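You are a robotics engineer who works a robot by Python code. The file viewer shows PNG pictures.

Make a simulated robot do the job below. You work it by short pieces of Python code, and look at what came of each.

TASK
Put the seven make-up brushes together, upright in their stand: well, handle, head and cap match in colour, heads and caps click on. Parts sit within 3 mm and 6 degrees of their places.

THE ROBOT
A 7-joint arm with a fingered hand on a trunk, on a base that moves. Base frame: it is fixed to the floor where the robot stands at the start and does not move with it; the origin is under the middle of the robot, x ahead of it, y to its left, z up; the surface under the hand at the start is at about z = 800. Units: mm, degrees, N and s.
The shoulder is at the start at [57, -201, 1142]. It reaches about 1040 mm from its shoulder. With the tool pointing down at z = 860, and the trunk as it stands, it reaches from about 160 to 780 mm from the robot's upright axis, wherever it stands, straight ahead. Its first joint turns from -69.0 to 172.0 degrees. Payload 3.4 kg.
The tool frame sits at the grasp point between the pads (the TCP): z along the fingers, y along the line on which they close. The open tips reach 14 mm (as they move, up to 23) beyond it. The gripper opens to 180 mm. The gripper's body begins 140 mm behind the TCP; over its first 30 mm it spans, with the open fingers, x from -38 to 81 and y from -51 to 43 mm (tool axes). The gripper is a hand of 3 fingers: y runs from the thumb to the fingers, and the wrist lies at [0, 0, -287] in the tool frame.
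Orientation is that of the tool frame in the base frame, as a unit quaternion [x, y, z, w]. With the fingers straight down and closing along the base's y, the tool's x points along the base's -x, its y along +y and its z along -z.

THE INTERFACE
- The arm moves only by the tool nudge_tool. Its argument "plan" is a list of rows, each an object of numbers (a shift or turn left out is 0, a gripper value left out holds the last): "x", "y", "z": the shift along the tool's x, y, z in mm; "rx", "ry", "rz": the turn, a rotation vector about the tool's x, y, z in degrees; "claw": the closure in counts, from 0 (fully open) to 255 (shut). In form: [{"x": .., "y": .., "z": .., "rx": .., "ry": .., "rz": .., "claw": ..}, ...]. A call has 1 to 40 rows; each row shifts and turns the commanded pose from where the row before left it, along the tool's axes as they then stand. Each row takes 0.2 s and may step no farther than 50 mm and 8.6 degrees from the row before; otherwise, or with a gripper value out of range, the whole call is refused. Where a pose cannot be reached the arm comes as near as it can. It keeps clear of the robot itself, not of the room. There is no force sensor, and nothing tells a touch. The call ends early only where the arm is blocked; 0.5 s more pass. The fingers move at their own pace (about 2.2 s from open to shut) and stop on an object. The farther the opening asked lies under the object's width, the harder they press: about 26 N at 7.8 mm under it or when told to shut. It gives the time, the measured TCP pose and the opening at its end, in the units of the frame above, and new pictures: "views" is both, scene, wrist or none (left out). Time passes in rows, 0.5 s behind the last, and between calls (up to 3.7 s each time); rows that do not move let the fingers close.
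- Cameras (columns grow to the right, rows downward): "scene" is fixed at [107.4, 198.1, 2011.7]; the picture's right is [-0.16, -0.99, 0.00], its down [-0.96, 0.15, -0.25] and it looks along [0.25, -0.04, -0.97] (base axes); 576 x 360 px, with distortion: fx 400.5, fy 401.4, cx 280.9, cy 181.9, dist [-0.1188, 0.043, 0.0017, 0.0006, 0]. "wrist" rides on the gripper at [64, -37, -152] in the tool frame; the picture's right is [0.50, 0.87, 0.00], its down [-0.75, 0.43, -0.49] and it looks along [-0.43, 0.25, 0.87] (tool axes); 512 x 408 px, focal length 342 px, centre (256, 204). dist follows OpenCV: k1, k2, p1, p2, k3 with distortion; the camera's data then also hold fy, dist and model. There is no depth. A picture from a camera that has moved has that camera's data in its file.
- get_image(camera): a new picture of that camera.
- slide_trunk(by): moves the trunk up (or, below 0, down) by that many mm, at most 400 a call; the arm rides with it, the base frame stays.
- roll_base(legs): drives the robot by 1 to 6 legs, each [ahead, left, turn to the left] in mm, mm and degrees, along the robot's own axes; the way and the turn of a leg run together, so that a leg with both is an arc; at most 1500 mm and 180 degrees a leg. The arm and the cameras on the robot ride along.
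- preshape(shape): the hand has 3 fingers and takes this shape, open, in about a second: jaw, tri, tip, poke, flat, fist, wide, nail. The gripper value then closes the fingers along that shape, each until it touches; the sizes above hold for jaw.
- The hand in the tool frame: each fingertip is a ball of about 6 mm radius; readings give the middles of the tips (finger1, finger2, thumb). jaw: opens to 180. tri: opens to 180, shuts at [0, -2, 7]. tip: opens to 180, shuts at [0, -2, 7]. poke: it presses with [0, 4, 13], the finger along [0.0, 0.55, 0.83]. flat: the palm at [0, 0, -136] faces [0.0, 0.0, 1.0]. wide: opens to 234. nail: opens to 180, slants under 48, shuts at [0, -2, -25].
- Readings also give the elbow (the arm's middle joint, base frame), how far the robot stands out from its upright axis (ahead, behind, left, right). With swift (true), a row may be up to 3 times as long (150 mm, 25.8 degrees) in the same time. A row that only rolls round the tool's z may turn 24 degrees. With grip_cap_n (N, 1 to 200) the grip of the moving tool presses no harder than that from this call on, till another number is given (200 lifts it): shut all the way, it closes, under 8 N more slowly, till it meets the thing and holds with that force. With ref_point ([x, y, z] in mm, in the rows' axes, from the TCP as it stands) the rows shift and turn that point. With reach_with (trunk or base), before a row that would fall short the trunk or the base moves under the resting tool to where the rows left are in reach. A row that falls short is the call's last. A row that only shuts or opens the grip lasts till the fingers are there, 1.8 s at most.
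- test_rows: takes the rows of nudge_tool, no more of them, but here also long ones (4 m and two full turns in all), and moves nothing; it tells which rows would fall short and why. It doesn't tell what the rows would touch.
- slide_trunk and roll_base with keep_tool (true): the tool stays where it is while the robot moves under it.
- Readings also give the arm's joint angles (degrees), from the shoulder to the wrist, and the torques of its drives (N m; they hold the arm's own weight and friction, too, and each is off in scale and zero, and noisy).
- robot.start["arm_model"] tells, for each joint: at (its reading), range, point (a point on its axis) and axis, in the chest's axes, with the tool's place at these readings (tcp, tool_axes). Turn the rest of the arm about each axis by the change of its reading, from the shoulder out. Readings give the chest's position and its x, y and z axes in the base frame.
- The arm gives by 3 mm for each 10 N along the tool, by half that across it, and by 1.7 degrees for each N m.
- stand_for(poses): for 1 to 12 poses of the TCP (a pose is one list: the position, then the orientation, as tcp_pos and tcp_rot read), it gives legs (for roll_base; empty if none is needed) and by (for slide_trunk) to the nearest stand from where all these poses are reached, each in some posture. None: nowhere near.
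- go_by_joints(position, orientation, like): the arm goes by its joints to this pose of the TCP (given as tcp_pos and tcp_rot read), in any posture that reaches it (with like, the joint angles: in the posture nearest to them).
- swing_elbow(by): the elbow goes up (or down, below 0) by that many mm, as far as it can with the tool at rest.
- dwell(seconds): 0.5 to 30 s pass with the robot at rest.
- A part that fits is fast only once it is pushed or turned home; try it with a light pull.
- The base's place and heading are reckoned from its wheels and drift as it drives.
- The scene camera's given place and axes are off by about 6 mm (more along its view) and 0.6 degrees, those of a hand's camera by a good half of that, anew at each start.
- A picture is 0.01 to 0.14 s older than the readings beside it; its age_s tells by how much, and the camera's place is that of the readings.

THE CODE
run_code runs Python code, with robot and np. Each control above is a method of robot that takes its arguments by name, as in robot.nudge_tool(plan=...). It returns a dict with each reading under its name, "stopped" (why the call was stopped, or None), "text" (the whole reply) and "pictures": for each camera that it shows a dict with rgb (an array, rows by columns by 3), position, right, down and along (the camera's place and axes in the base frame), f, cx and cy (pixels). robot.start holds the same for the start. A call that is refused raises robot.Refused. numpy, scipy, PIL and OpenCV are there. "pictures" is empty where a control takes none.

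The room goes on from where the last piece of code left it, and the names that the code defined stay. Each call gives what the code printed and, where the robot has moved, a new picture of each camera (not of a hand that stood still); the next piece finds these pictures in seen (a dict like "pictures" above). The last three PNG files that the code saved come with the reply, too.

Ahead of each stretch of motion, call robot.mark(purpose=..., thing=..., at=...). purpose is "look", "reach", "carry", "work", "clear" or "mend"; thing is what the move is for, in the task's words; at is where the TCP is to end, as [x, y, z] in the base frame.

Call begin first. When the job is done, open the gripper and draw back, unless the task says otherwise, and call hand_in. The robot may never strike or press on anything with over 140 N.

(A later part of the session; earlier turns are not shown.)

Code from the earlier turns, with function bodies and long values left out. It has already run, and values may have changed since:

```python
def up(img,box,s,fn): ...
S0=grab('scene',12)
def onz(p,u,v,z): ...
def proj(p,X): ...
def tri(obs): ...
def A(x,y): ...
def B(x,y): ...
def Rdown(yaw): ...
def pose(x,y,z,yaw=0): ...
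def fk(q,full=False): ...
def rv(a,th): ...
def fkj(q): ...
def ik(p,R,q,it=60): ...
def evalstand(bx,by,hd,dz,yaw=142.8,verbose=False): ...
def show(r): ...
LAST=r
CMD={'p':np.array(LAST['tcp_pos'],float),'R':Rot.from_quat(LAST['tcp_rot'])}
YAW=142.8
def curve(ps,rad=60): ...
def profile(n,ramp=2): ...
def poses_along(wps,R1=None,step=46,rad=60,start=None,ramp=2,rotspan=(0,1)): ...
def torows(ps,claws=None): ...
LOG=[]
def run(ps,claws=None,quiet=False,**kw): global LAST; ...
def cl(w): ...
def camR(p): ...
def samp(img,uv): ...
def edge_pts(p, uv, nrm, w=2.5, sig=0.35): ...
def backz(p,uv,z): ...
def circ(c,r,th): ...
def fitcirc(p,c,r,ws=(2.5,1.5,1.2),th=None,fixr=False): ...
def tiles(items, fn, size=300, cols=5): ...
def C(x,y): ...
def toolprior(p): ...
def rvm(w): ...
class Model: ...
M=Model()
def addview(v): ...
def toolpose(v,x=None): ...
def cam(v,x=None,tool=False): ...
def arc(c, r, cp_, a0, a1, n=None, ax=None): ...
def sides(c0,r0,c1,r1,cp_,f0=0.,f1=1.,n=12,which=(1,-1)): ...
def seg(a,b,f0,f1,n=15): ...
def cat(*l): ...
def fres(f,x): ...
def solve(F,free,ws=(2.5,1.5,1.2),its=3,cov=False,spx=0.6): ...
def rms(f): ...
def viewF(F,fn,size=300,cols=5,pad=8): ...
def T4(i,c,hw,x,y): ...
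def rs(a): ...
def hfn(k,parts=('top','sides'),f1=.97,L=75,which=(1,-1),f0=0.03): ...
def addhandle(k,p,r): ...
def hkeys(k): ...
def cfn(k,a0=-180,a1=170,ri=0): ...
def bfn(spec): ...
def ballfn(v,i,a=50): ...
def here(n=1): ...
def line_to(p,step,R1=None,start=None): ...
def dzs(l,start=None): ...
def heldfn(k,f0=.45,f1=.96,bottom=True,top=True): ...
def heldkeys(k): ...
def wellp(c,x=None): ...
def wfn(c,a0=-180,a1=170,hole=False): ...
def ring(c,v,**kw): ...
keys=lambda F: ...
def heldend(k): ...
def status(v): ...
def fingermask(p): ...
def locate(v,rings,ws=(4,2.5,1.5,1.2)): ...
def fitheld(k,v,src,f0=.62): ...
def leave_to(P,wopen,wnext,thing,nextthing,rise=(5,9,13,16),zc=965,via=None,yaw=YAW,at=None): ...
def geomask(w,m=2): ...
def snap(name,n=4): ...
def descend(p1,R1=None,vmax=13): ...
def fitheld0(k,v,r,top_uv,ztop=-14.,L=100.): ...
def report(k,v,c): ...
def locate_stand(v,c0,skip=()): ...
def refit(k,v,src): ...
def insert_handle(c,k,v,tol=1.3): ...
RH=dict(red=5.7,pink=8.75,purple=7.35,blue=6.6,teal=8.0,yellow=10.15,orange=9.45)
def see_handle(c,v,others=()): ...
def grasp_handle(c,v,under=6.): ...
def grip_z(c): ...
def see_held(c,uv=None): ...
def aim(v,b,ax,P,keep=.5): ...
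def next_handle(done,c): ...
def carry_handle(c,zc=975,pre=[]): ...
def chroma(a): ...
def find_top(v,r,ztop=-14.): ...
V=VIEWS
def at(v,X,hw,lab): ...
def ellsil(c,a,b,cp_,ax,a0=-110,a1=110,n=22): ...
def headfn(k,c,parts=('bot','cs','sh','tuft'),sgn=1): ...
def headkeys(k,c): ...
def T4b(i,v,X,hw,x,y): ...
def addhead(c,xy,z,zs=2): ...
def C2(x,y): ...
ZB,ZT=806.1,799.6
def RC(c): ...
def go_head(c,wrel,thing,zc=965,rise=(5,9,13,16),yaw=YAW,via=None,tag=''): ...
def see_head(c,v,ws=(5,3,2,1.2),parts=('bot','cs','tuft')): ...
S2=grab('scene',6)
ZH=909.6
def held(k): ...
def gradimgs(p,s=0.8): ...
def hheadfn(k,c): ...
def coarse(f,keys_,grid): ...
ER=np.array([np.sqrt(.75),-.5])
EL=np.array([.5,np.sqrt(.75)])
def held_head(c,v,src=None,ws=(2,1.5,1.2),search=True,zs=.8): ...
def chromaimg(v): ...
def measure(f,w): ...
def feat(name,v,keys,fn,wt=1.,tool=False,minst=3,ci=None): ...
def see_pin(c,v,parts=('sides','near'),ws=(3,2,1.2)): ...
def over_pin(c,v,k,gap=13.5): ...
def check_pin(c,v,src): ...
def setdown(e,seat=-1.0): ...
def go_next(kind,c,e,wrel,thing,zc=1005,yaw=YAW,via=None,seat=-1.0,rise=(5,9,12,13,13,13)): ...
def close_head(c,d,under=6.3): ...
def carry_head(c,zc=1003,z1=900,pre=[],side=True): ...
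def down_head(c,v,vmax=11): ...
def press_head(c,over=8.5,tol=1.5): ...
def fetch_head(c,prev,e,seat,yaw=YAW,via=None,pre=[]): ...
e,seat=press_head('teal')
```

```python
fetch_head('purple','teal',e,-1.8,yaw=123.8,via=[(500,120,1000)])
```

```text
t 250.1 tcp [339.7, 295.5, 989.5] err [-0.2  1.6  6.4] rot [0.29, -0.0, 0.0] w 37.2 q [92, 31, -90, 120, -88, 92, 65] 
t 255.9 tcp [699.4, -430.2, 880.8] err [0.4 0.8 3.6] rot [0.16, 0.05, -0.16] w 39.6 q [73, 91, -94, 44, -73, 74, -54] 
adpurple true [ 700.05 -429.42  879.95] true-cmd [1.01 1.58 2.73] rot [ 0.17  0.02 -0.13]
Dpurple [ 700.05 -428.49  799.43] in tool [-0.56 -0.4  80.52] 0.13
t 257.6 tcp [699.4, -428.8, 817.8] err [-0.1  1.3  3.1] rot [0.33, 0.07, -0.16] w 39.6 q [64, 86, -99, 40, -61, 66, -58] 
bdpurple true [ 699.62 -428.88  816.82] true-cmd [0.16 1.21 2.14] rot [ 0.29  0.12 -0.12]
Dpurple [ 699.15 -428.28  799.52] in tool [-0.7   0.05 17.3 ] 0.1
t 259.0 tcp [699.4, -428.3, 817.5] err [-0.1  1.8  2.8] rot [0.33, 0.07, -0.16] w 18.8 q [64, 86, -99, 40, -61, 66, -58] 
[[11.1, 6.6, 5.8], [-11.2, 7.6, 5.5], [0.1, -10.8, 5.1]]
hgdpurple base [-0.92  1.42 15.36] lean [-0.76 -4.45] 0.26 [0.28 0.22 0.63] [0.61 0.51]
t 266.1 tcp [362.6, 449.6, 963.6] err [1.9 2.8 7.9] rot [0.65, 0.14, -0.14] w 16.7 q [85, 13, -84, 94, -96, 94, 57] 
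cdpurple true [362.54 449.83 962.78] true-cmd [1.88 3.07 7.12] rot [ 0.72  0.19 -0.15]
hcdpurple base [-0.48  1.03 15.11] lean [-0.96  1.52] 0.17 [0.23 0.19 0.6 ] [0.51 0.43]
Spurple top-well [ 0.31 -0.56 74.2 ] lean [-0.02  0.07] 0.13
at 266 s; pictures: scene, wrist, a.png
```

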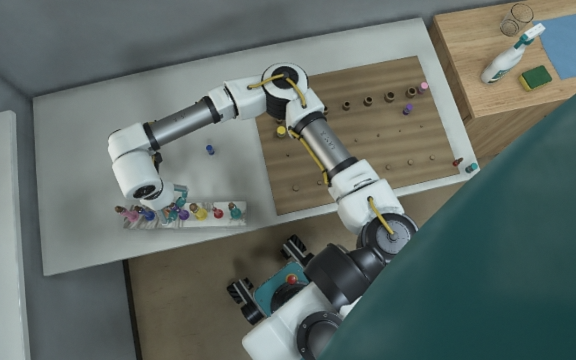

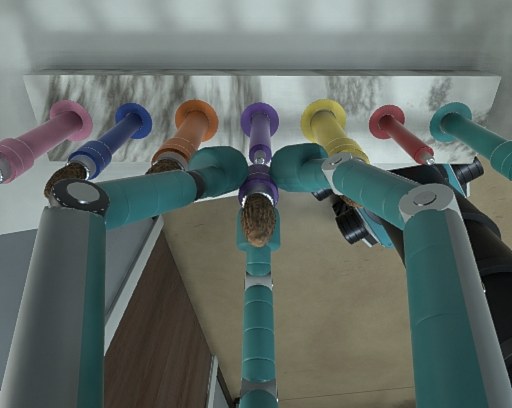

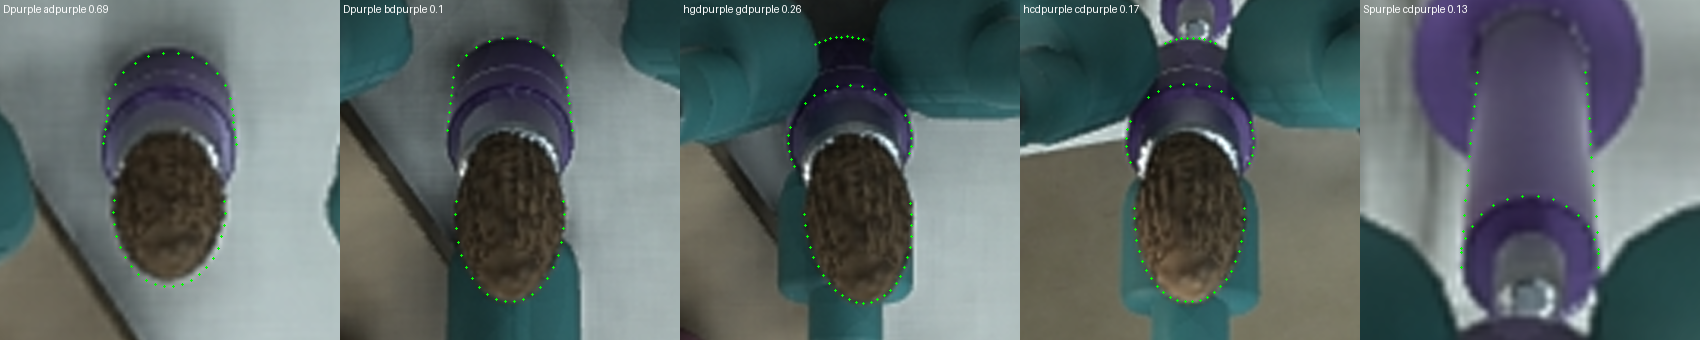

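```python
OFFM=np.array([.7,2.6,5.7])
e,seat=press_head('purple')
```

```text
t 267.6 tcp [360.6, 447.2, 938.2] err [0.2 1.  6.7] rot [0.43, -0.08, -0.25] w 16.8 q [84, 12, -86, 94, -99, 93, 58] 
hidpurple0 base [-0.08  0.85 15.09] lean [-0.15  1.02] 0.18 [0.19 0.16 0.44] [0.44 0.41]
base-handle top [-0.79 -0.94 13.84] tilt% [ 1.29 -0.66] true-cmd [0.26 2.18 7.01]
t 270.4 tcp [361.9, 451.4, 921.6] err [ 0.8  4.4 13.4] rot [0.5, 0.14, -0.14] w 19.3 q [82, 12, -87, 93, -100, 91, 57] 
hpdpurple base [ 0.57 -0.19 14.9 ] lean [ 2.93 -1.02] 0.53 [0.35 0.26 0.47] [1.08 0.74]
base-handle top [ 1.22  2.12 -2.97] tilt% [ 4.7  -0.62] true-cmd [ 0.46  3.92 13.32]
deflection 6.3 torques [-6.57 -0.02 -5.28 -0.77 -0.94 -0.15  0.1 ]
t 271.8 tcp [363.1, 448.2, 933.0] err [2.  1.2 5.5] rot [0.46, 0.03, -0.25] w 18.5 q [83, 12, -87, 94, -99, 92, 57] 
hudpurple base [ 1.66 -0.22 14.61] lean [ 5.45 -2.87] 0.29 [0.38 0.28 0.46] [0.92 0.67]
base-handle top [ 3.51 -0.22  9.19] tilt% [ 7.92 -0.94] true-cmd [1.86 2.25 5.87]
at 272 s; pictures: scene, wrist, a.png
```

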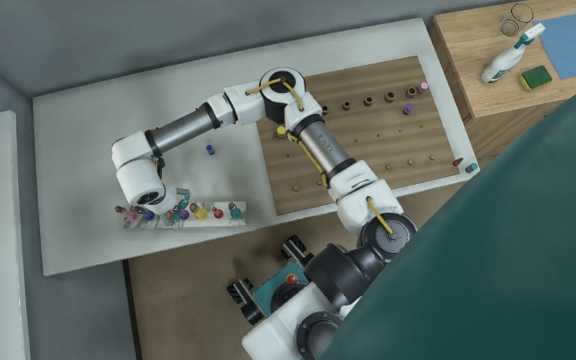

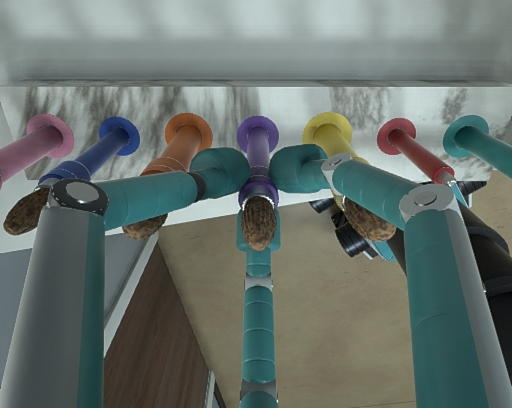

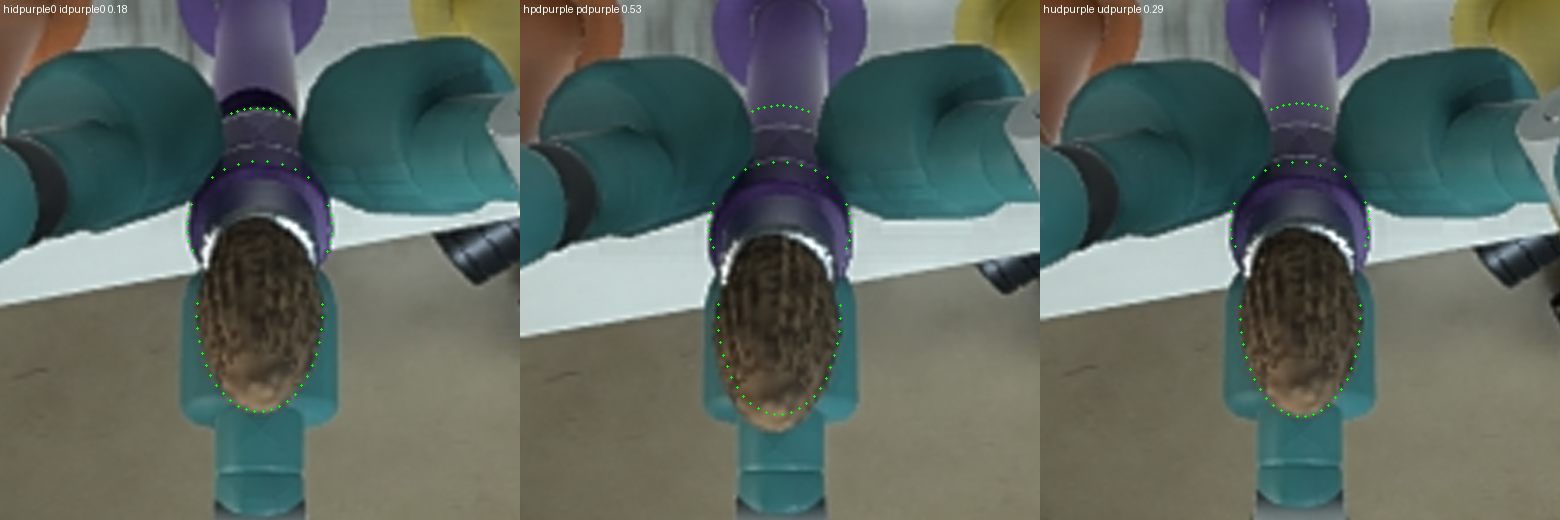

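```python
def refit_head(c,v,src,zs=2.5):
    f=held_head(c,v,src,search=True,zs=zs,ws=(2,1.5,1.2,1.2));b,ax=held('h'+v);t,R=toolpose(v)
    e=t+R@b-np.r_[M.x['S'+c+'.p'][:2],ZH];print(v,'base-handle top',e,'tilt%',100*(R@ax)[:2]);return e,f
_,fa=refit_head('purple','idpurple0','hcdpurple');_,fb=refit_head('purple','pdpurple','hidpurple0');e,fc=refit_head('purple','udpurple','hpdpurple')
viewF([fa,fb,fc],'a.png',560,3,pad=22)
for r in LOG[-3:]: print(r['fingertips'])
for c,v in(('yellow','pdyellow'),('yellow','udyellow'),('pink','pdpink'),('teal','pdteal'),('blue','pdblue'),('orange','idorange3')): refit_head(c,v,'h'+v)
```

```text
hidpurple0 base [-0.06  0.83 15.01] lean [-0.19  1.05] 0.17 [0.3  0.21 0.85] [0.63 0.5 ]
idpurple0 base-handle top [-0.76 -0.94 13.92] tilt% [ 1.24 -0.66]
hpdpurple base [-1.27  1.2  11.88] lean [-0.04  2.66] 0.19 [0.31 0.22 0.83] [0.68 0.49]
pdpurple base-handle top [-1.15  2.12  0.  ] tilt% [ 0.11 -1.74]
hudpurple base [-1.05  1.27 12.76] lean [-2.28  1.48] 0.2 [0.31 0.23 0.85] [0.67 0.52]
udpurple base-handle top [ 0.42  0.24 10.98] tilt% [-0.85  0.29]
[[10.9, 7.1, 7.5], [-12.1, 7.5, 6.0], [-0.2, -12.1, 6.3]]
[[10.1, 6.2, 7.2], [-11.7, 7.4, 5.6], [0.3, -12.5, 5.6]]
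[[10.1, 6.2, 7.2], [-11.7, 7.4, 5.6], [0.1, -10.8, 4.2]]
hpdyellow base [-0.76  2.53 13.83] lean [ 2.25 -2.5 ] 0.3 [0.26 0.22 0.72] [0.81 0.62]
pdyellow base-handle top [-0.45  0.85 -0.08] tilt% [-1.5  -0.94]
hudyellow base [-0.94  2.14 15.62] lean [ 1.22 -2.62] 0.3 [0.27 0.22 0.76] [0.83 0.64]
udyellow base-handle top [-0.07  0.41 11.21] tilt% [-2.07 -0.62]
hpdpink base [-0.22 -1.5  14.24] lean [-1.09 -0.55] 0.2 [0.28 0.2  0.76] [0.7  0.56]
pdpink base-handle top [-1.52 -0.39 -1.04] tilt% [-0.43 -0.04]
hpdteal base [ 2.59  0.61 11.87] lean [-1.34 -1.31] 0.18 [0.28 0.22 0.81] [0.65 0.52]
pdteal base-handle top [-0.35  0.49  0.99] tilt% [-1.3 -0.5]
hpdblue base [ 0.99  1.35 13.59] lean [-0.35 -0.37] 0.18 [0.34 0.24 0.95] [0.72 0.53]
pdblue base-handle top [-1.34  1.27  0.09] tilt% [-0.15 -1.62]
hidorange3 base [ 0.02 -2.47 14.13] lean [-1.25 -0.13] 0.2 [0.24 0.19 0.69] [0.67 0.52]
idorange3 base-handle top [-0.05  1.23 -0.16] tilt% [-2.99 -1.95]
at 272 s; pictures: a.png
```

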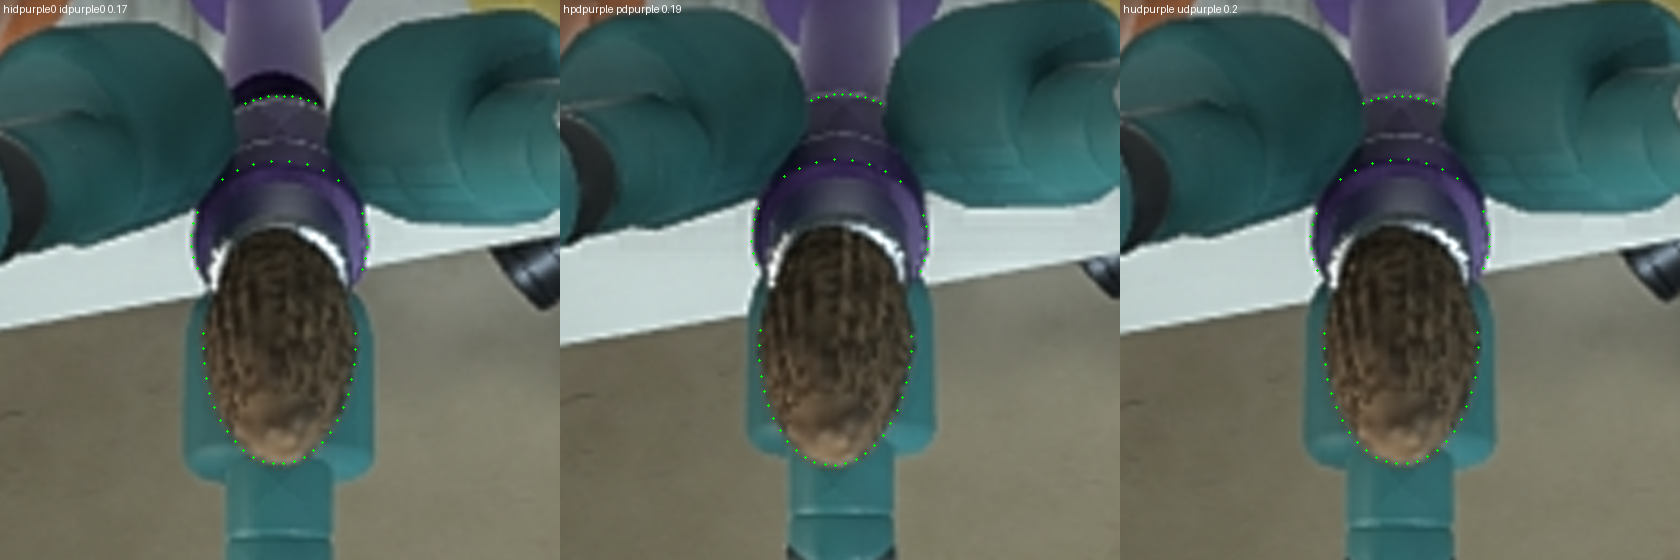

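```python
_check_pin=check_pin
def check_pin(c,v,src):
    if v[:2] in('pd','ud'):
        snap(v);locate_stand(v,c);e,f=refit_head(c,v,src,zs=2.0);print('true-cmd',toolpose(v)[0]-CMD['p']);return e,f
    return _check_pin(c,v,src)
M.add('Rred',[8.18,6.5,6.0],.1)
fetch_head('red','purple',e,-.4,via=[(520,150,1000),(520,-200,975)],pre=[np.array([520,-200,965.]),np.array([520,80,1000.])])
```

```text
t 275.9 tcp [362.0, 448.6, 986.8] err [1.2 1.7 5.7] rot [0.46, 0.03, -0.25] w 36.5 q [87, 12, -84, 94, -95, 96, 58] 
t 282.2 tcp [398.2, -417.5, 887.6] err [3.2 2.4 2.7] rot [0.25, -0.33, -0.14] w 36.5 q [87, 138, -104, 100, -90, 73, -63] 
adred true [ 398.22 -417.33  886.45] true-cmd [3.2  2.58 1.53] rot [ 0.22 -0.3  -0.1 ]
Dred [ 395.37 -417.76  806.96] in tool [-2.15  2.56 79.47] 0.28
t 284.0 tcp [392.4, -416.4, 827.0] err [-0.5  3.7  3.9] rot [0.22, 0.06, -0.11] w 36.5 q [92, 136, -113, 97, -94, 67, -62] 
bdred true [ 393.53 -416.62  826.46] true-cmd [0.68 3.48 3.36] rot [ 0.19  0.05 -0.11]
Dred [ 394.14 -416.95  806.48] in tool [ 0.77 -0.19 19.97] 0.26
t 285.2 tcp [392.3, -416.5, 826.9] err [-0.6  3.6  3.8] rot [0.22, 0.06, -0.11] w 17.7 q [92, 136, -113, 97, -94, 67, -62] 
[[10.0, 6.9, 4.9], [-8.2, 5.5, 5.0], [-0.4, -10.8, 4.7]]
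hgdred base [ 1.81  0.58 17.51] lean [ 5.88 -3.58] 0.43 [0.27 0.26 0.72] [0.65 0.52]
t 291.6 tcp [349.0, 345.1, 962.3] err [1.8 1.6 4.9] rot [0.33, -0.11, 0.0] w 17.8 q [87, 26, -88, 113, -94, 92, 64] 
cdred true [348.92 345.82 961.85] true-cmd [1.77 2.28 4.44] rot [ 0.35 -0.11 -0.1 ]
hcdred base [ 1.44 -1.64 16.11] lean [ 2.87 -2.  ] 0.44 [0.28 0.21 0.71] [0.55 0.54]
Sred top-well [ 1.    0.01 74.22] lean [-0.15  0.17] 0.18
at 292 s; pictures: scene, wrist, a.png
```

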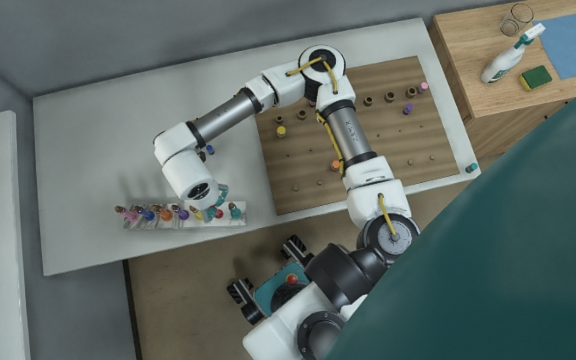

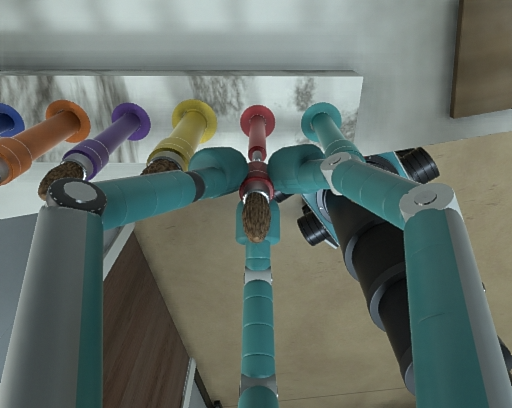

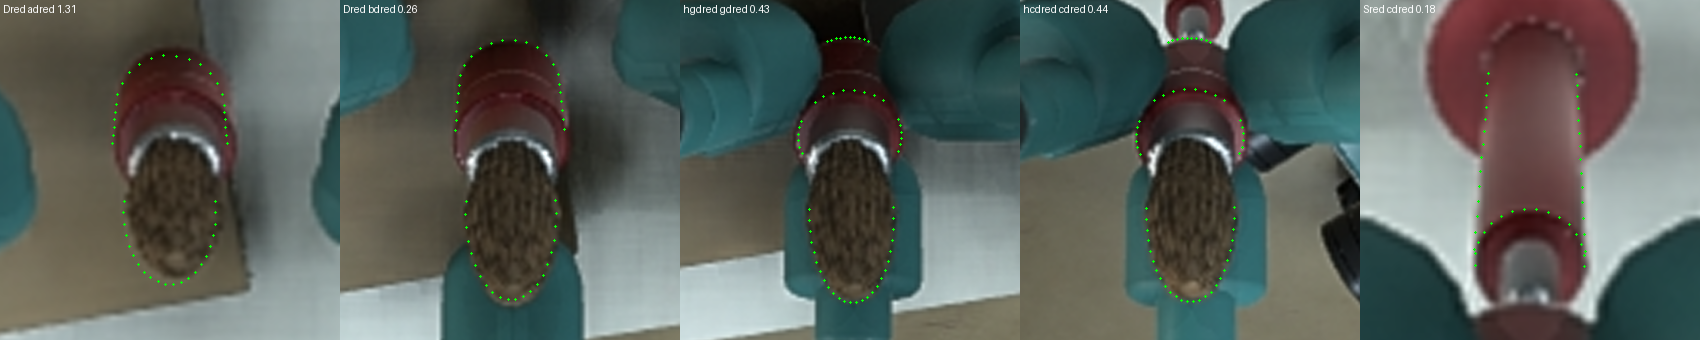

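```python
M.add('Rred',[8.3,6.5,6.0],.4)
k='ref';t,R=toolpose('bdred');M.add(k+'.p',R.T@(M.x['Dred.p']-t),[1,1,.5]);zz=R.T@[0,0,-1.];M.add(k+'.a',100*zz[:2]/zz[2],.1)
f0=feat(k,'bdred',[k+'.p',k+'.a','Rred'],hheadfn(k,'red'),tool=True);f0['nomask']=True;solve([f0],['Rred','ref.p'],ws=(2,1.5,1.2));M.F.remove(f0);print(M.x['Rred'],M.x['ref.p'],rms(f0))
f1=held_head('red','cdred','hgdred',zs=1.2)
viewF([f0,f1],'a.png',650,2,pad=12)
```

```text
[8.71 6.5  6.23] [ 0.38  0.16 19.64] 0.14
hcdred base [ 1.12 -0.91 16.43] lean [ 2.35 -0.63] 0.19 [0.27 0.2  0.77] [0.6  0.45]
at 292 s; pictures: a.png
```

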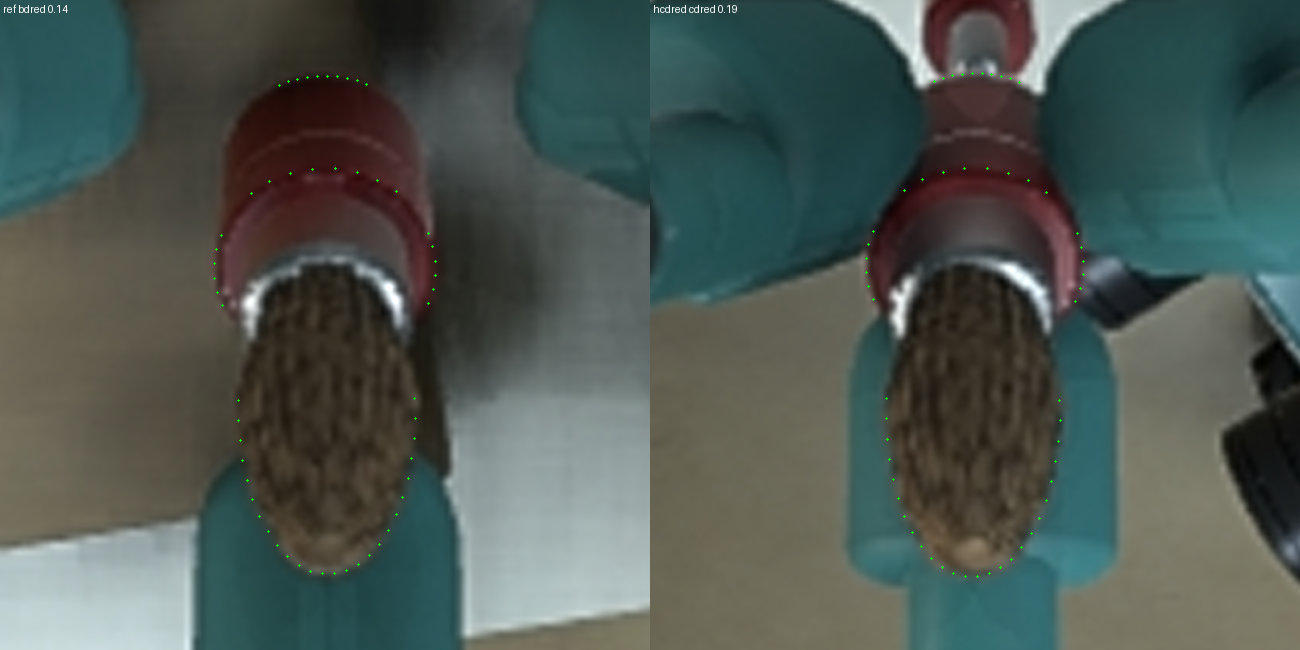

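```python
def press_head(c,over=8.5,tol=1.3):
    over_pin(c,'cd'+c,'hcd'+c);src='hcd'+c;FF=[]
    for i in range(3):
        v=f'id{c}{i}';e,f=check_pin(c,v,src);src='h'+v
        if np.hypot(*e[:2])<tol: break
        run([(CMD['p']+np.r_[-.85*e[:2],13.5-e[2]],CMD['R'])])
    else: raise RuntimeError('not aligned')
    FF.append(f);q0_=LAST['joint torques'];off0=toolpose(v)[0][2]-CMD['p'][2]
    robot.mark(purpose='work',thing=c+' head',at=(toolpose(v)[0]-[0,0,e[2]]).round().tolist())
    s=(CMD['p']+np.r_[-.9*e[:2],-1],CMD['R']);D=e[2]+1+over-1;w=np.array([1.5,2,2.5,3,3,3,3,2.5,1.5,0])
    run([s]+dzs(-w/w.sum()*D,s));v='pd'+c;e,f=check_pin(c,v,src);FF.append(f)
    defl=toolpose(v)[0][2]-CMD['p'][2]-off0;print('deflection',round(defl,1),'torques',np.array(LAST['joint torques'])-q0_)
    if e[2]>1.6: viewF(FF,'a.png',500,3,pad=35);raise RuntimeError('not seated')
    run(line_to(CMD['p']+[0,0,defl+13.5],5.5));v='ud'+c;e2,f=check_pin(c,v,'hpd'+c);FF.append(f)
    viewF(FF,'a.png',520,3,pad=30);return e2,e[2]
OFFM=np.array([1.,2.5,5.3])
e,seat=press_head('red')
```

```text
t 292.7 tcp [348.7, 345.5, 939.6] err [2.5 1.9 4.7] rot [0.55, 0.04, -0.15] w 17.8 q [84, 26, -89, 112, -96, 90, 62] 
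hidred0 base [ 1.56 -1.21 16.4 ] lean [ 3.23 -1.23] 0.18 [0.19 0.16 0.45] [0.45 0.39]
base-handle top [ 0.6   0.44 12.96] tilt% [0.66 0.21] true-cmd [1.67 2.78 4.14]
t 294.9 tcp [346.3, 346.0, 922.6] err [ 0.6  2.8 10.2] rot [0.66, 0.0, -0.0] w 18.2 q [83, 26, -90, 112, -97, 88, 62] 
hpdred base [ 1.04 -1.23 14.81] lean [2.67 1.08] 0.22 [0.31 0.23 0.93] [0.71 0.48]
pdred base-handle top [-0.68  0.83 -1.13] tilt% [-1.03 -1.01]
true-cmd [ 1.27  3.2  10.91]
deflection 6.8 torques [-4.61  0.44 -3.86 -0.49 -1.19  0.06  0.12]
t 296.1 tcp [346.7, 345.1, 937.0] err [1.  1.9 4.3] rot [0.44, 0.08, -0.0] w 18.3 q [84, 27, -89, 112, -96, 90, 62] 
hudred base [ 1.3  -1.53 15.04] lean [1.59 0.75] 0.2 [0.31 0.22 0.92] [0.69 0.49]
udred base-handle top [-0.18  0.33 12.5 ] tilt% [-1.88 -0.35]
true-cmd [1.4  2.66 4.52]
at 296 s; pictures: scene, wrist, a.png
```

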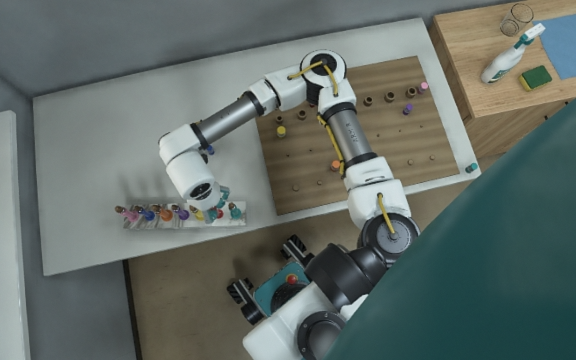

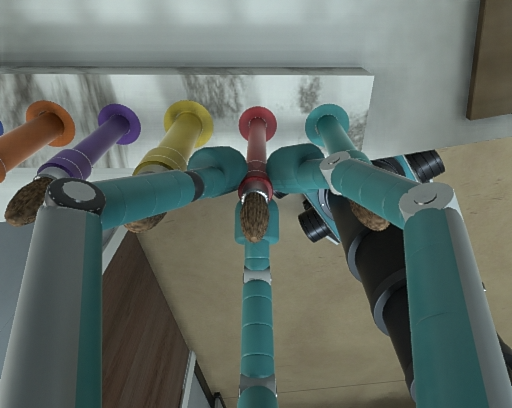

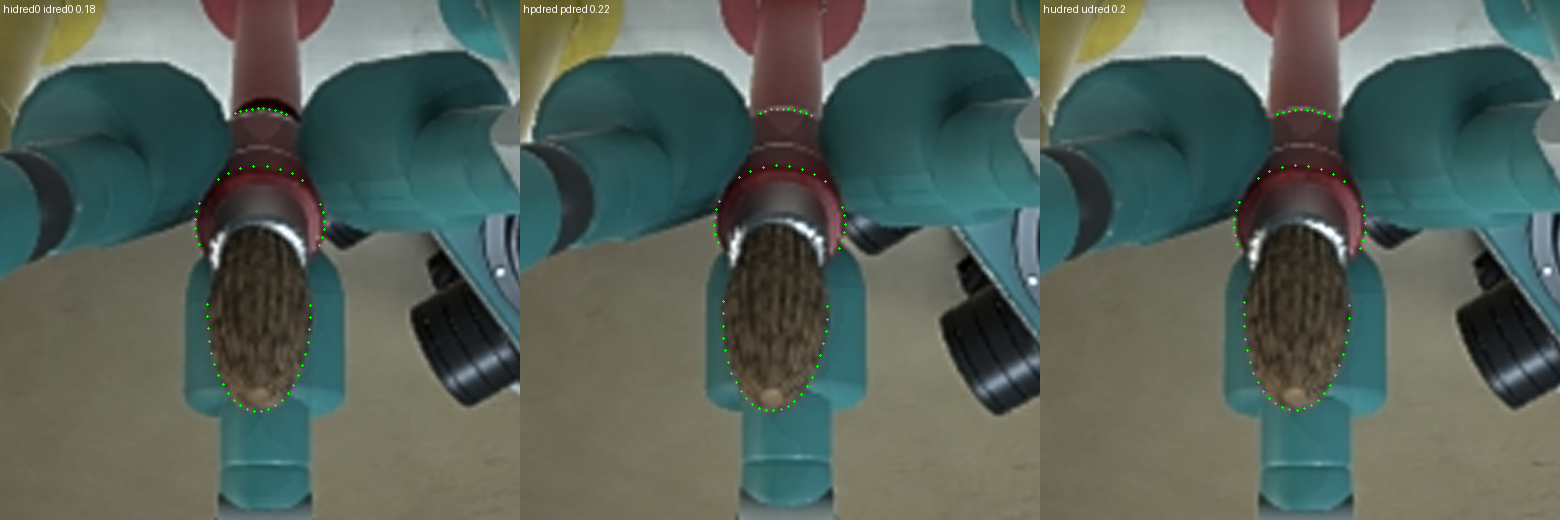

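```python
e_red,seat_red=e,seat
order=list(V)
def after(v0,pref): return [v for v in order[order.index(v0):] if v.startswith(pref)]
FF=[]
for c in('orange','blue','yellow','pink','teal','purple'):
    k='B'+c;M.add(k+'.p',np.r_[wellp(c)[:2],ZH],[1.5,1.5,5]);M.add(k+'.a',[0,0],1.);F=[]
    for v in after('r'+c+'head',('r','cd','ud')):
        if v.startswith('r'): locate_stand(v,c)
        uv=proj(cam(v),M.x[k+'.p']+[0,0,8])[0]
        if 5<uv[0]<507 and not V[v]['mask'][int(uv[1]),int(uv[0])]: F.append(feat(k,v,headkeys(k,c),headfn(k,c,('bot','cs','fb','tuft')),ci=True))
    sd=solve(F,[k+'.p',k+'.a'],ws=(3,2,1.5,1.2));M.F=[f for f in M.F if f['name']!=k]
    print(c,len(F),M.x[k+'.p']-np.r_[wellp(c)[:2],ZH],M.x[k+'.a'],sd[k+'.p'],[rms(f) for f in F]);FF+=[F[0],F[len(F)//2],F[-1]]
viewF(FF,'a.png',270,6,pad=6)
tiles([at('bdred',[368,-456,822],50,'tcap'),at('adred',[368,-456,822],40,'tcap'),at('gpink',[441,-28,828],36,'ocap'),at('adorange',[558,350,822],36,'bcap'),at('bdyellow',[576,119,828],60,'ycap'),at('gblue',[665,2,828],50,'rcap'),at('gorange',[597,-297,828],45,'pcap'),at('adpurple',[667,-372,828],45,'pinkcap')],'b.png',400,4)
```

```text
orange 7 [-0.5  -0.56  0.3 ] [1.15 1.01] [0.06 0.06 0.09] [0.25, 0.16, 0.26, 0.25, 0.28, 0.35, 0.18]
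blue 5 [ 0.2  -0.33  0.01] [ 0.05 -0.69] [0.08 0.1  0.15] [0.25, 0.14, 0.24, 0.18, 0.16]
yellow 5 [-0.65  0.23 -0.25] [ 0.27 -0.29] [0.08 0.09 0.16] [0.19, 0.23, 0.26, 0.27, 0.22]
pink 3 [-0.51  0.09  0.23] [ 1.66 -0.35] [0.09 0.12 0.18] [0.25, 0.13, 0.2]
teal 2 [ 0.06 -0.69  0.31] [0.53 0.55] [0.12 0.11 0.24] [0.18, 0.16]
purple 3 [ 0.48 -0.04 -0.07] [ 0.25 -0.87] [0.09 0.09 0.14] [0.21, 0.25, 0.16]
at 296 s; pictures: a.png, b.png
```

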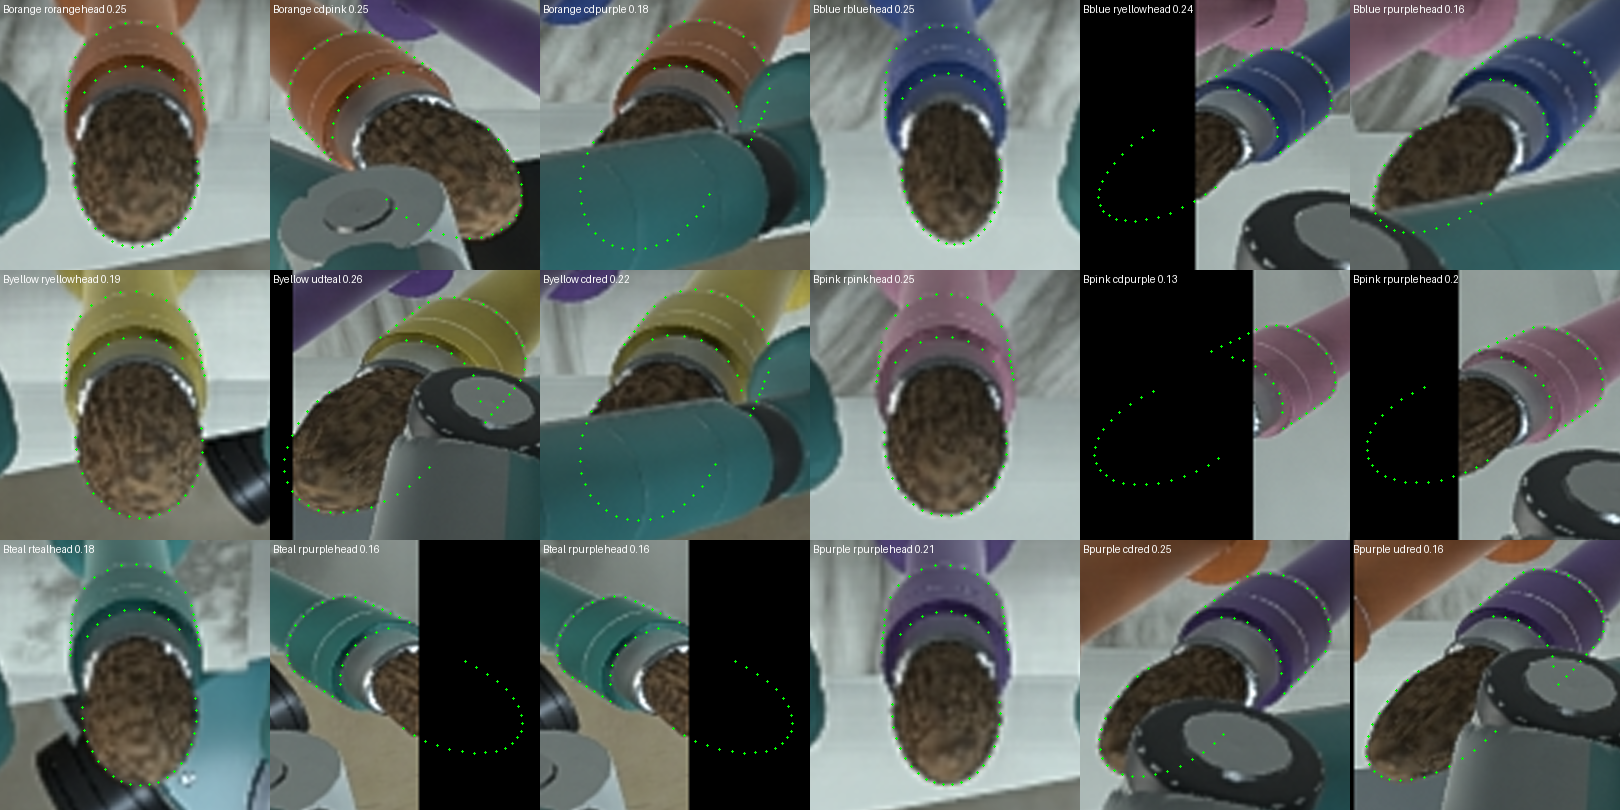

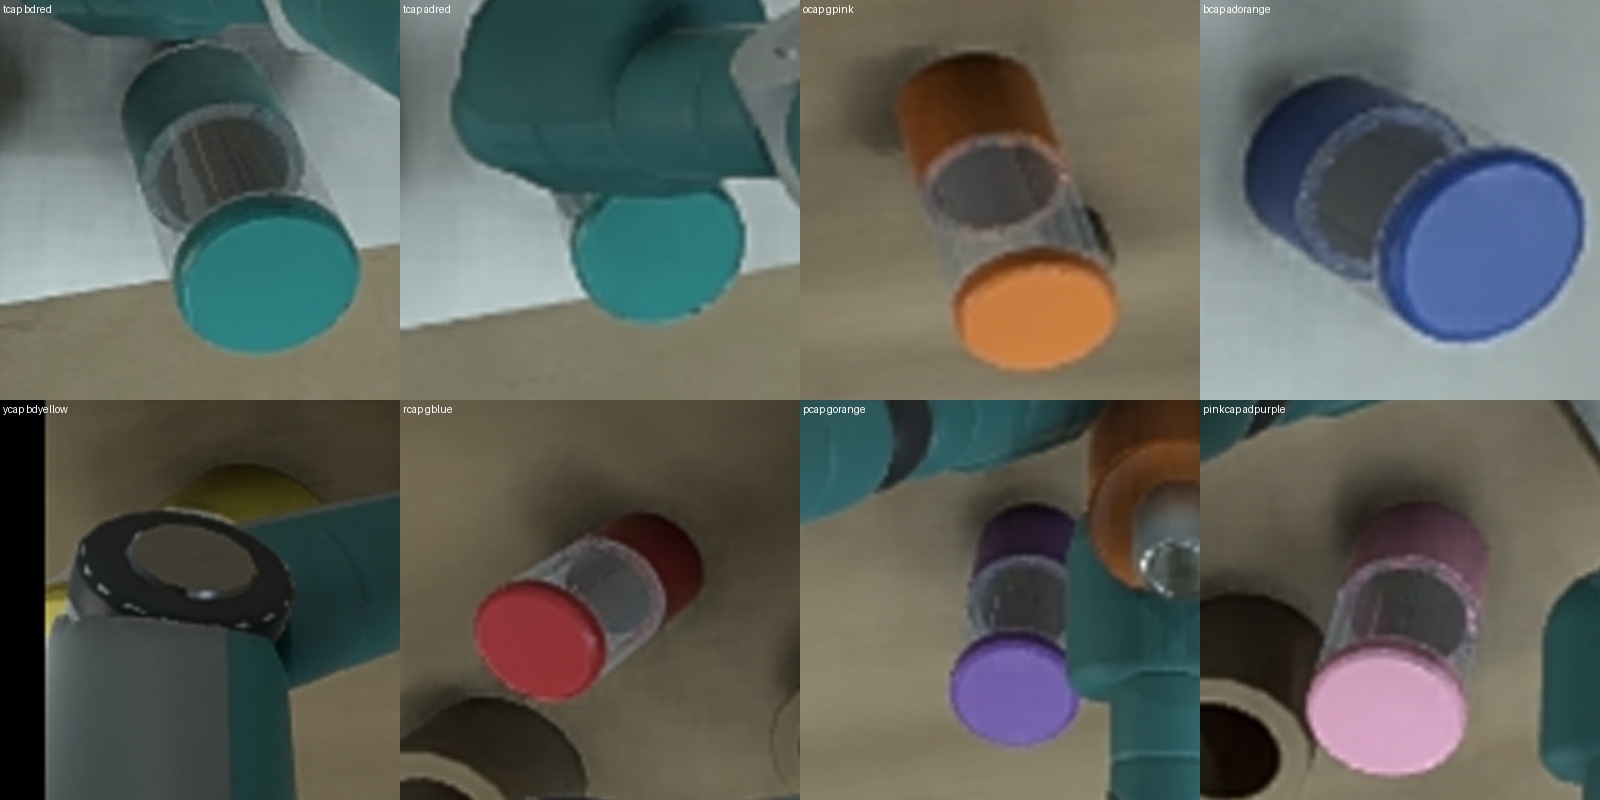

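```python
M.add('ch',[18.,44.],2)
def capfn(k,c,sgn=1,heldv=False):
    def fn(x,cp_):
        p=x[k+'.p'];ax=sgn*np.r_[x[k+'.a']/100,1];ax=ax/np.linalg.norm(ax);r,rt=x['C'+c];hb,Hc=x['ch']
        if heldv: return cat(arc(p,r,cp_,155,205,10,ax),arc(p+ax*Hc,rt,cp_,-100,100,28,ax),arc(p+ax*(Hc-x['cd'][0]),r,cp_,125,235,10,ax))
        return cat(arc(p,r,cp_,105,255,14,ax),sides(p,r,p+ax*hb,r,cp_,.05,.9,6),arc(p+ax*Hc,rt,cp_,-90,90,20,ax),arc(p+ax*(Hc-x['cd'][0]),r,cp_,120,240,10,ax))
    return fn
M.add('cd',[2.5],1)
def capkeys(k,c): return [k+'.p',k+'.a','C'+c,'ch','cd']
for c in RH: M.add('C'+c,[RC(c),RC(c)],.3)
ZK=dict(red=ZB,yellow=ZB,orange=ZB,purple=ZB,pink=ZB,teal=ZT,blue=ZT)
ini={'teal':(('bdred',[368,-456,822],50,0,267,288),('bdred','gdred')),'orange':(('gpink',[441,-28,828],36,2,1036,314),('gpink','v10','v1','ateal','v2')),'blue':(('adorange',[558,350,822],36,3,1490,242),('adorange','v1')),
 'red':(('gblue',[665,2,828],50,5,533,648),('gblue','v3','apurple','v10','gpink')),'purple':(('gorange',[597,-297,828],45,6,1013,695),('gorange','aorange','ayellow')),'pink':(('adpurple',[667,-372,828],45,7,1386,714),('adpurple','ayellow','aorange'))}
FF=[]
for c in RH:
    k='K'+c
    if c=='yellow': xy=M.x['ycap.p'];vs=('v0','v1','v2')
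    else:
        (v,X,hw,i,x,y),vs=ini[c];xy=onz(cam(v),*T4b(i,v,X,hw,x,y),ZK[c]+44)
    M.add(k+'.p',[xy[0],xy[1],ZK[c]],[5,5,.4]);M.add(k+'.a',[0,0],.01)
    F=[feat(k,v,capkeys(k,c),capfn(k,c),ci=True) for v in vs];solve(F,[k+'.p'],ws=(3,2,1.5));FF+=F
loose=[v for v in('bdred','gdred','adpurple','aorange','gorange','ayellow','gblue','ateal')]
solve(FF,['K'+c+'.p' for c in RH]+['C'+c for c in RH]+['ch','cd']+['V'+v for v in loose],ws=(2,1.5,1.2))
for c in RH: print(c,M.x['K'+c+'.p'],M.x['C'+c],RC(c))
print(M.x['ch'],M.x['cd']);viewF(FF,'a.png',240,7,pad=5)
M.F=[f for f in M.F if not f['name'].startswith('K')]
```

```text
red [665.35   1.97 806.01] [8.74 8.98] 8.709241535993494
pink [ 661.14 -370.1   806.23] [11.6  11.75] 11.25
purple [ 592.96 -300.27  806.22] [10.22 10.17] 9.850453421869856
blue [557.64 349.69 799.26] [9.52 9.34] 9.09910677065115
teal [ 369.29 -459.73  799.63] [10.91 10.82] 10.45
yellow [576.28 119.63 806.67] [12.82 12.99] 12.63653790551777
orange [440.42 -27.86 806.77] [12.38 12.19] 11.967724892522803
[18.   43.35] [2.79]
at 296 s; pictures: a.png
```

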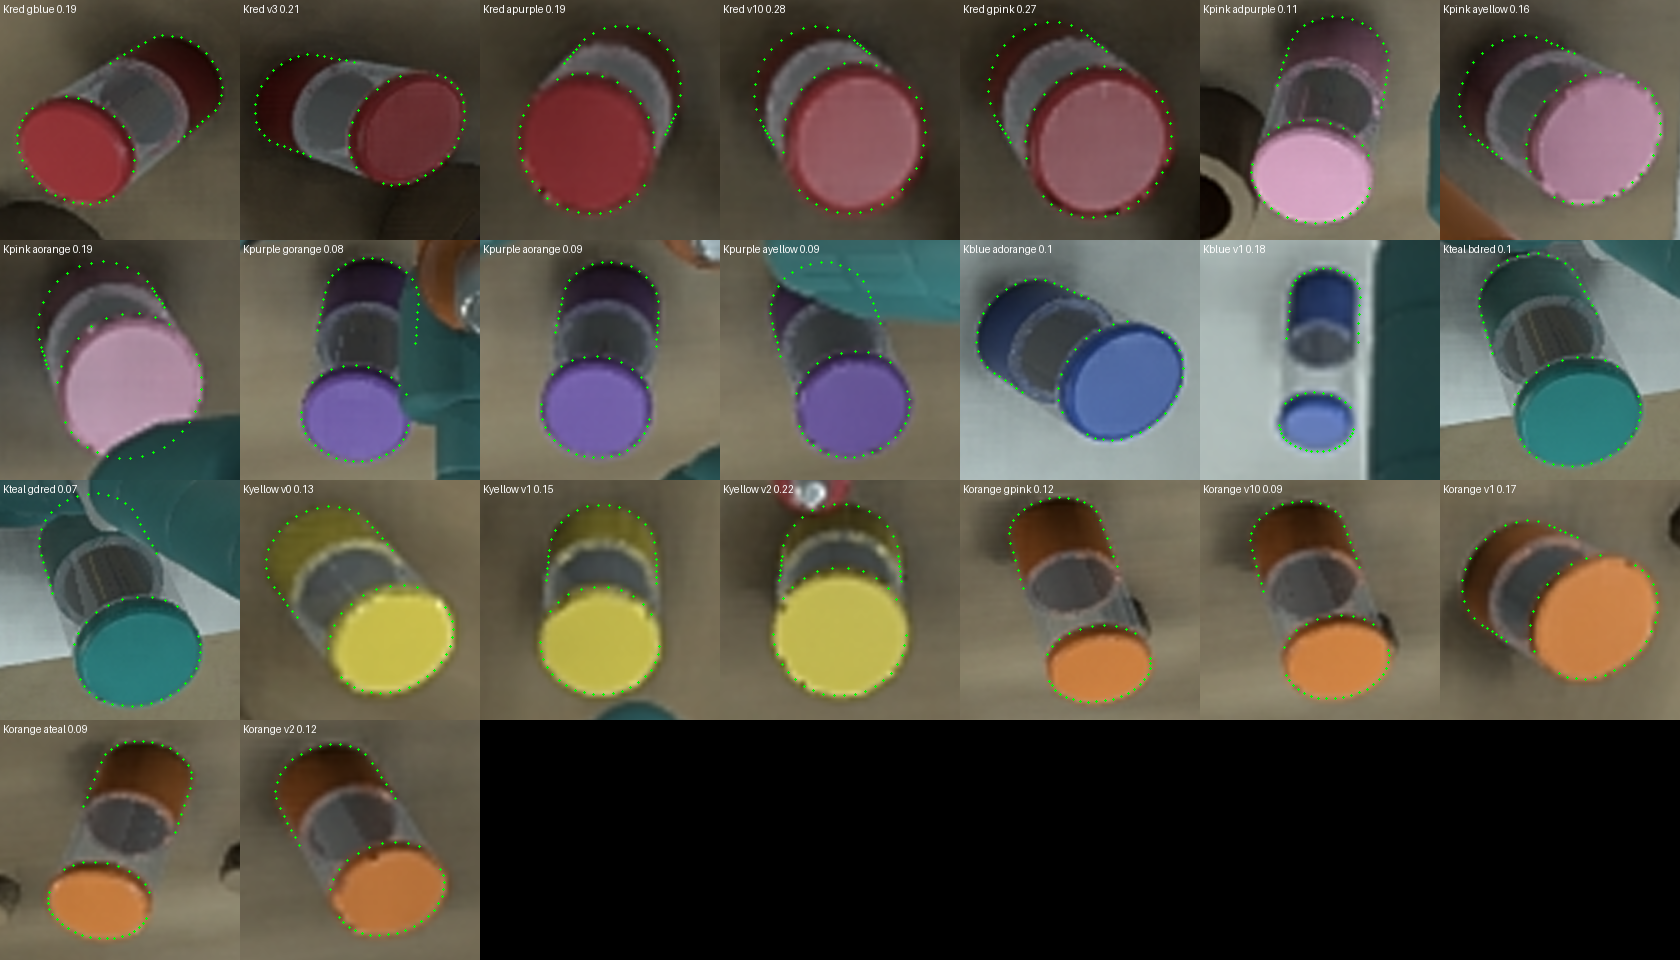

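```python
M.add('ch',[18,43.5],.01);M.add('cd',[2.8],.01)
def CR(c): return M.x['C'+c][0]
GK=22.
def go_cap(c,e,wrel,thing,zc=1008,yaw=YAW,via=None,seat=-.4,rise=(5,9,12,13,13,13),offh=np.array([1.,2.7,2.6])):
    p=M.x['K'+c+'.p']
    if e is not None: run(setdown(e,seat),quiet=True)
    ps,ps2=leave_to(p+[0,0,72]-offh,0,0,thing,'',zc=zc,rise=rise,yaw=yaw,via=via)
    run(ps,{0:cl(wrel)});snap('r'+thing.replace(' ',''))
    robot.mark(purpose='reach',thing=c+' cap',at=(p+[0,0,GK]).round().tolist())
    run(ps2,{3:cl(2*CR(c)+22)});v='ak'+c;snap(v);return v
def see_cap(c,v,ws=(4,3,2,1.2)):
    k='K'+c;M.add(k+'.p',np.r_[M.x[k+'.p'][:2],ZK[c]],[8,8,.8])
    f=feat(k,v,capkeys(k,c),capfn(k,c),ci=True)
    coarse(f,[k+'.p'],[(np.array([a,b,0.]),) for a in np.arange(-4,4.1,.8) for b in np.arange(-4,4.1,.8)])
    solve([f],[k+'.p'],ws=(2,1.5,1.2));M.F.remove(f)
    status(v);t,R=toolpose(v);print(k,M.x[k+'.p'],'in tool',R.T@(M.x[k+'.p']-t),rms(f),round(f['w'].mean(),2))
    if not(rms(f) is not None and rms(f)<.42 and f['w'].mean()>.4): viewF([f],'a.png',600,1,pad=30);raise RuntimeError('cap not found')
    return f
def down_cap(c,v,vmax=10):
    p1,R1=aim(v,np.array([0,.3,GK]),np.array([0,0,1.]),M.x['K'+c+'.p'],keep=.85)
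    run(descend(p1,R1,vmax));v='bk'+c;snap(v);f=see_cap(c,v)
    t,R=toolpose(v);d=R.T@(M.x['K'+c+'.p']-t)-[0,.3,GK];assert np.abs(d).max()<4.5
    return f,R@d
def held_cap(c,v,src,search=True,zs=.8):
    k='h'+v;M.add(k+'.p',M.x[src+'.p'].copy(),[3,3,zs]);M.add(k+'.a',M.x[src+'.a'].copy(),8)
    f=feat(k,v,[k+'.p',k+'.a'],capfn(k,c,-1,True),tool=True);f['nomask']=True
    if search:
        g=[(np.r_[ER*a+EL*b,0],ER*e+EL*h) for a in np.arange(-3,3.1,.6) for b in np.arange(-3,3.1,.75) for e in np.arange(-9,9.1,1.5) for h in np.arange(-8,8.1,2)]
        coarse(f,[k+'.p',k+'.a'],g)
    sd=solve([f],[k+'.p',k+'.a'],ws=(2,1.5,1.2));M.F.remove(f);print(k,'base',M.x[k+'.p'],'lean',M.x[k+'.a'],rms(f),sd[k+'.p']);return f
def close_cap(c,d,under=6.3):
    # size of this cap as this view shows it
    t,R=toolpose('bk'+c);M.add('ref.p',R.T@(M.x['K'+c+'.p']-t),[1,1,.4]);zz=R.T@[0,0,-1.];M.add('ref.a',100*zz[:2]/zz[2],.1);M.add('C'+c,M.x['C'+c],.2)
    f0=feat('ref','bk'+c,['ref.p','ref.a','C'+c],capfn('ref',c,-1,True),tool=True);solve([f0],['ref.p','C'+c],ws=(1.5,1.2));M.F.remove(f0);print('ref',M.x['ref.p'],M.x['C'+c],rms(f0))
    ps=here();cw={0:cl(2*CR(c)-under)}
    if np.hypot(*d[:2])>1.1 or abs(d[2])>2:
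        q=(CMD['p']+.85*d,CMD['R']);ps=[q,q,q];cw={2:cw[0]}
    else: d=d*0
    run(ps,cw,grip_cap_n=200);snap('gk'+c);print(LAST['fingertips'])
    M.add('tmp.p',R.T@(M.x['K'+c+'.p']-t-.85*d)-[0,0,1.8]);M.add('tmp.a',[0,0])
    f=held_cap(c,'gk'+c,'tmp');assert 2*CR(c)-5<LAST['gripper_width']<2*CR(c)+2.5;return f
v=go_cap('red',e_red,2*RC('red')+16,'red head',yaw=147,via=[(470,230,1000)],seat=-.9);fa=see_cap('red',v)
fb,d=down_cap('red',v);fc=close_cap('red',d);viewF([fa,fb,fc],'a.png',520,3,pad=18)
```

```text
t 300.2 tcp [347.5, 344.0, 989.8] err [1.6 1.1 5.5] rot [0.44, 0.08, -0.0] w 33.5 q [88, 26, -86, 113, -90, 93, 63] 
t 303.8 tcp [665.6, 0.9, 880.4] err [1.3 1.6 5. ] rot [0.19, -0.17, 0.01] w 38.8 q [78, 75, -88, 90, -94, 79, -12] 
akred true [666.5    1.46 879.81] true-cmd [2.16 2.19 4.4 ] rot [ 0.17 -0.12  0.02]
Kred [665.56   1.76 805.93] in tool [-0.97  0.53 73.88] 0.13 0.96
t 305.7 tcp [664.0, 2.1, 828.0] err [0.3 2.3 4.6] rot [0.36, -0.3, 0.01] w 38.8 q [73, 73, -89, 88, -95, 73, -12] 
bkred true [665.45   2.82 827.19] true-cmd [1.71 3.05 3.79] rot [ 0.32 -0.26  0.01]
Kred [665.7    2.36 806.56] in tool [ 0.45  0.32 20.63] 0.17 0.73
ref [ 0.35  0.36 20.64] [8.79 9.01] 0.08
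t 307.3 tcp [664.4, 1.7, 828.4] err [0.7 1.9 5. ] rot [0.36, -0.3, 0.01] w 16.8 q [73, 73, -89, 88, -95, 73, -12] 
[[-3.6, 12.5, 1.5], [-5.8, -13.4, -1.4], [0.4, -4.4, 2.3]]
hgkred base [ 5.01 -2.21 19.54] lean [14.5   0.77] 0.53 [1.04 1.49 0.73]
at 307 s; pictures: scene, wrist, a.png
```

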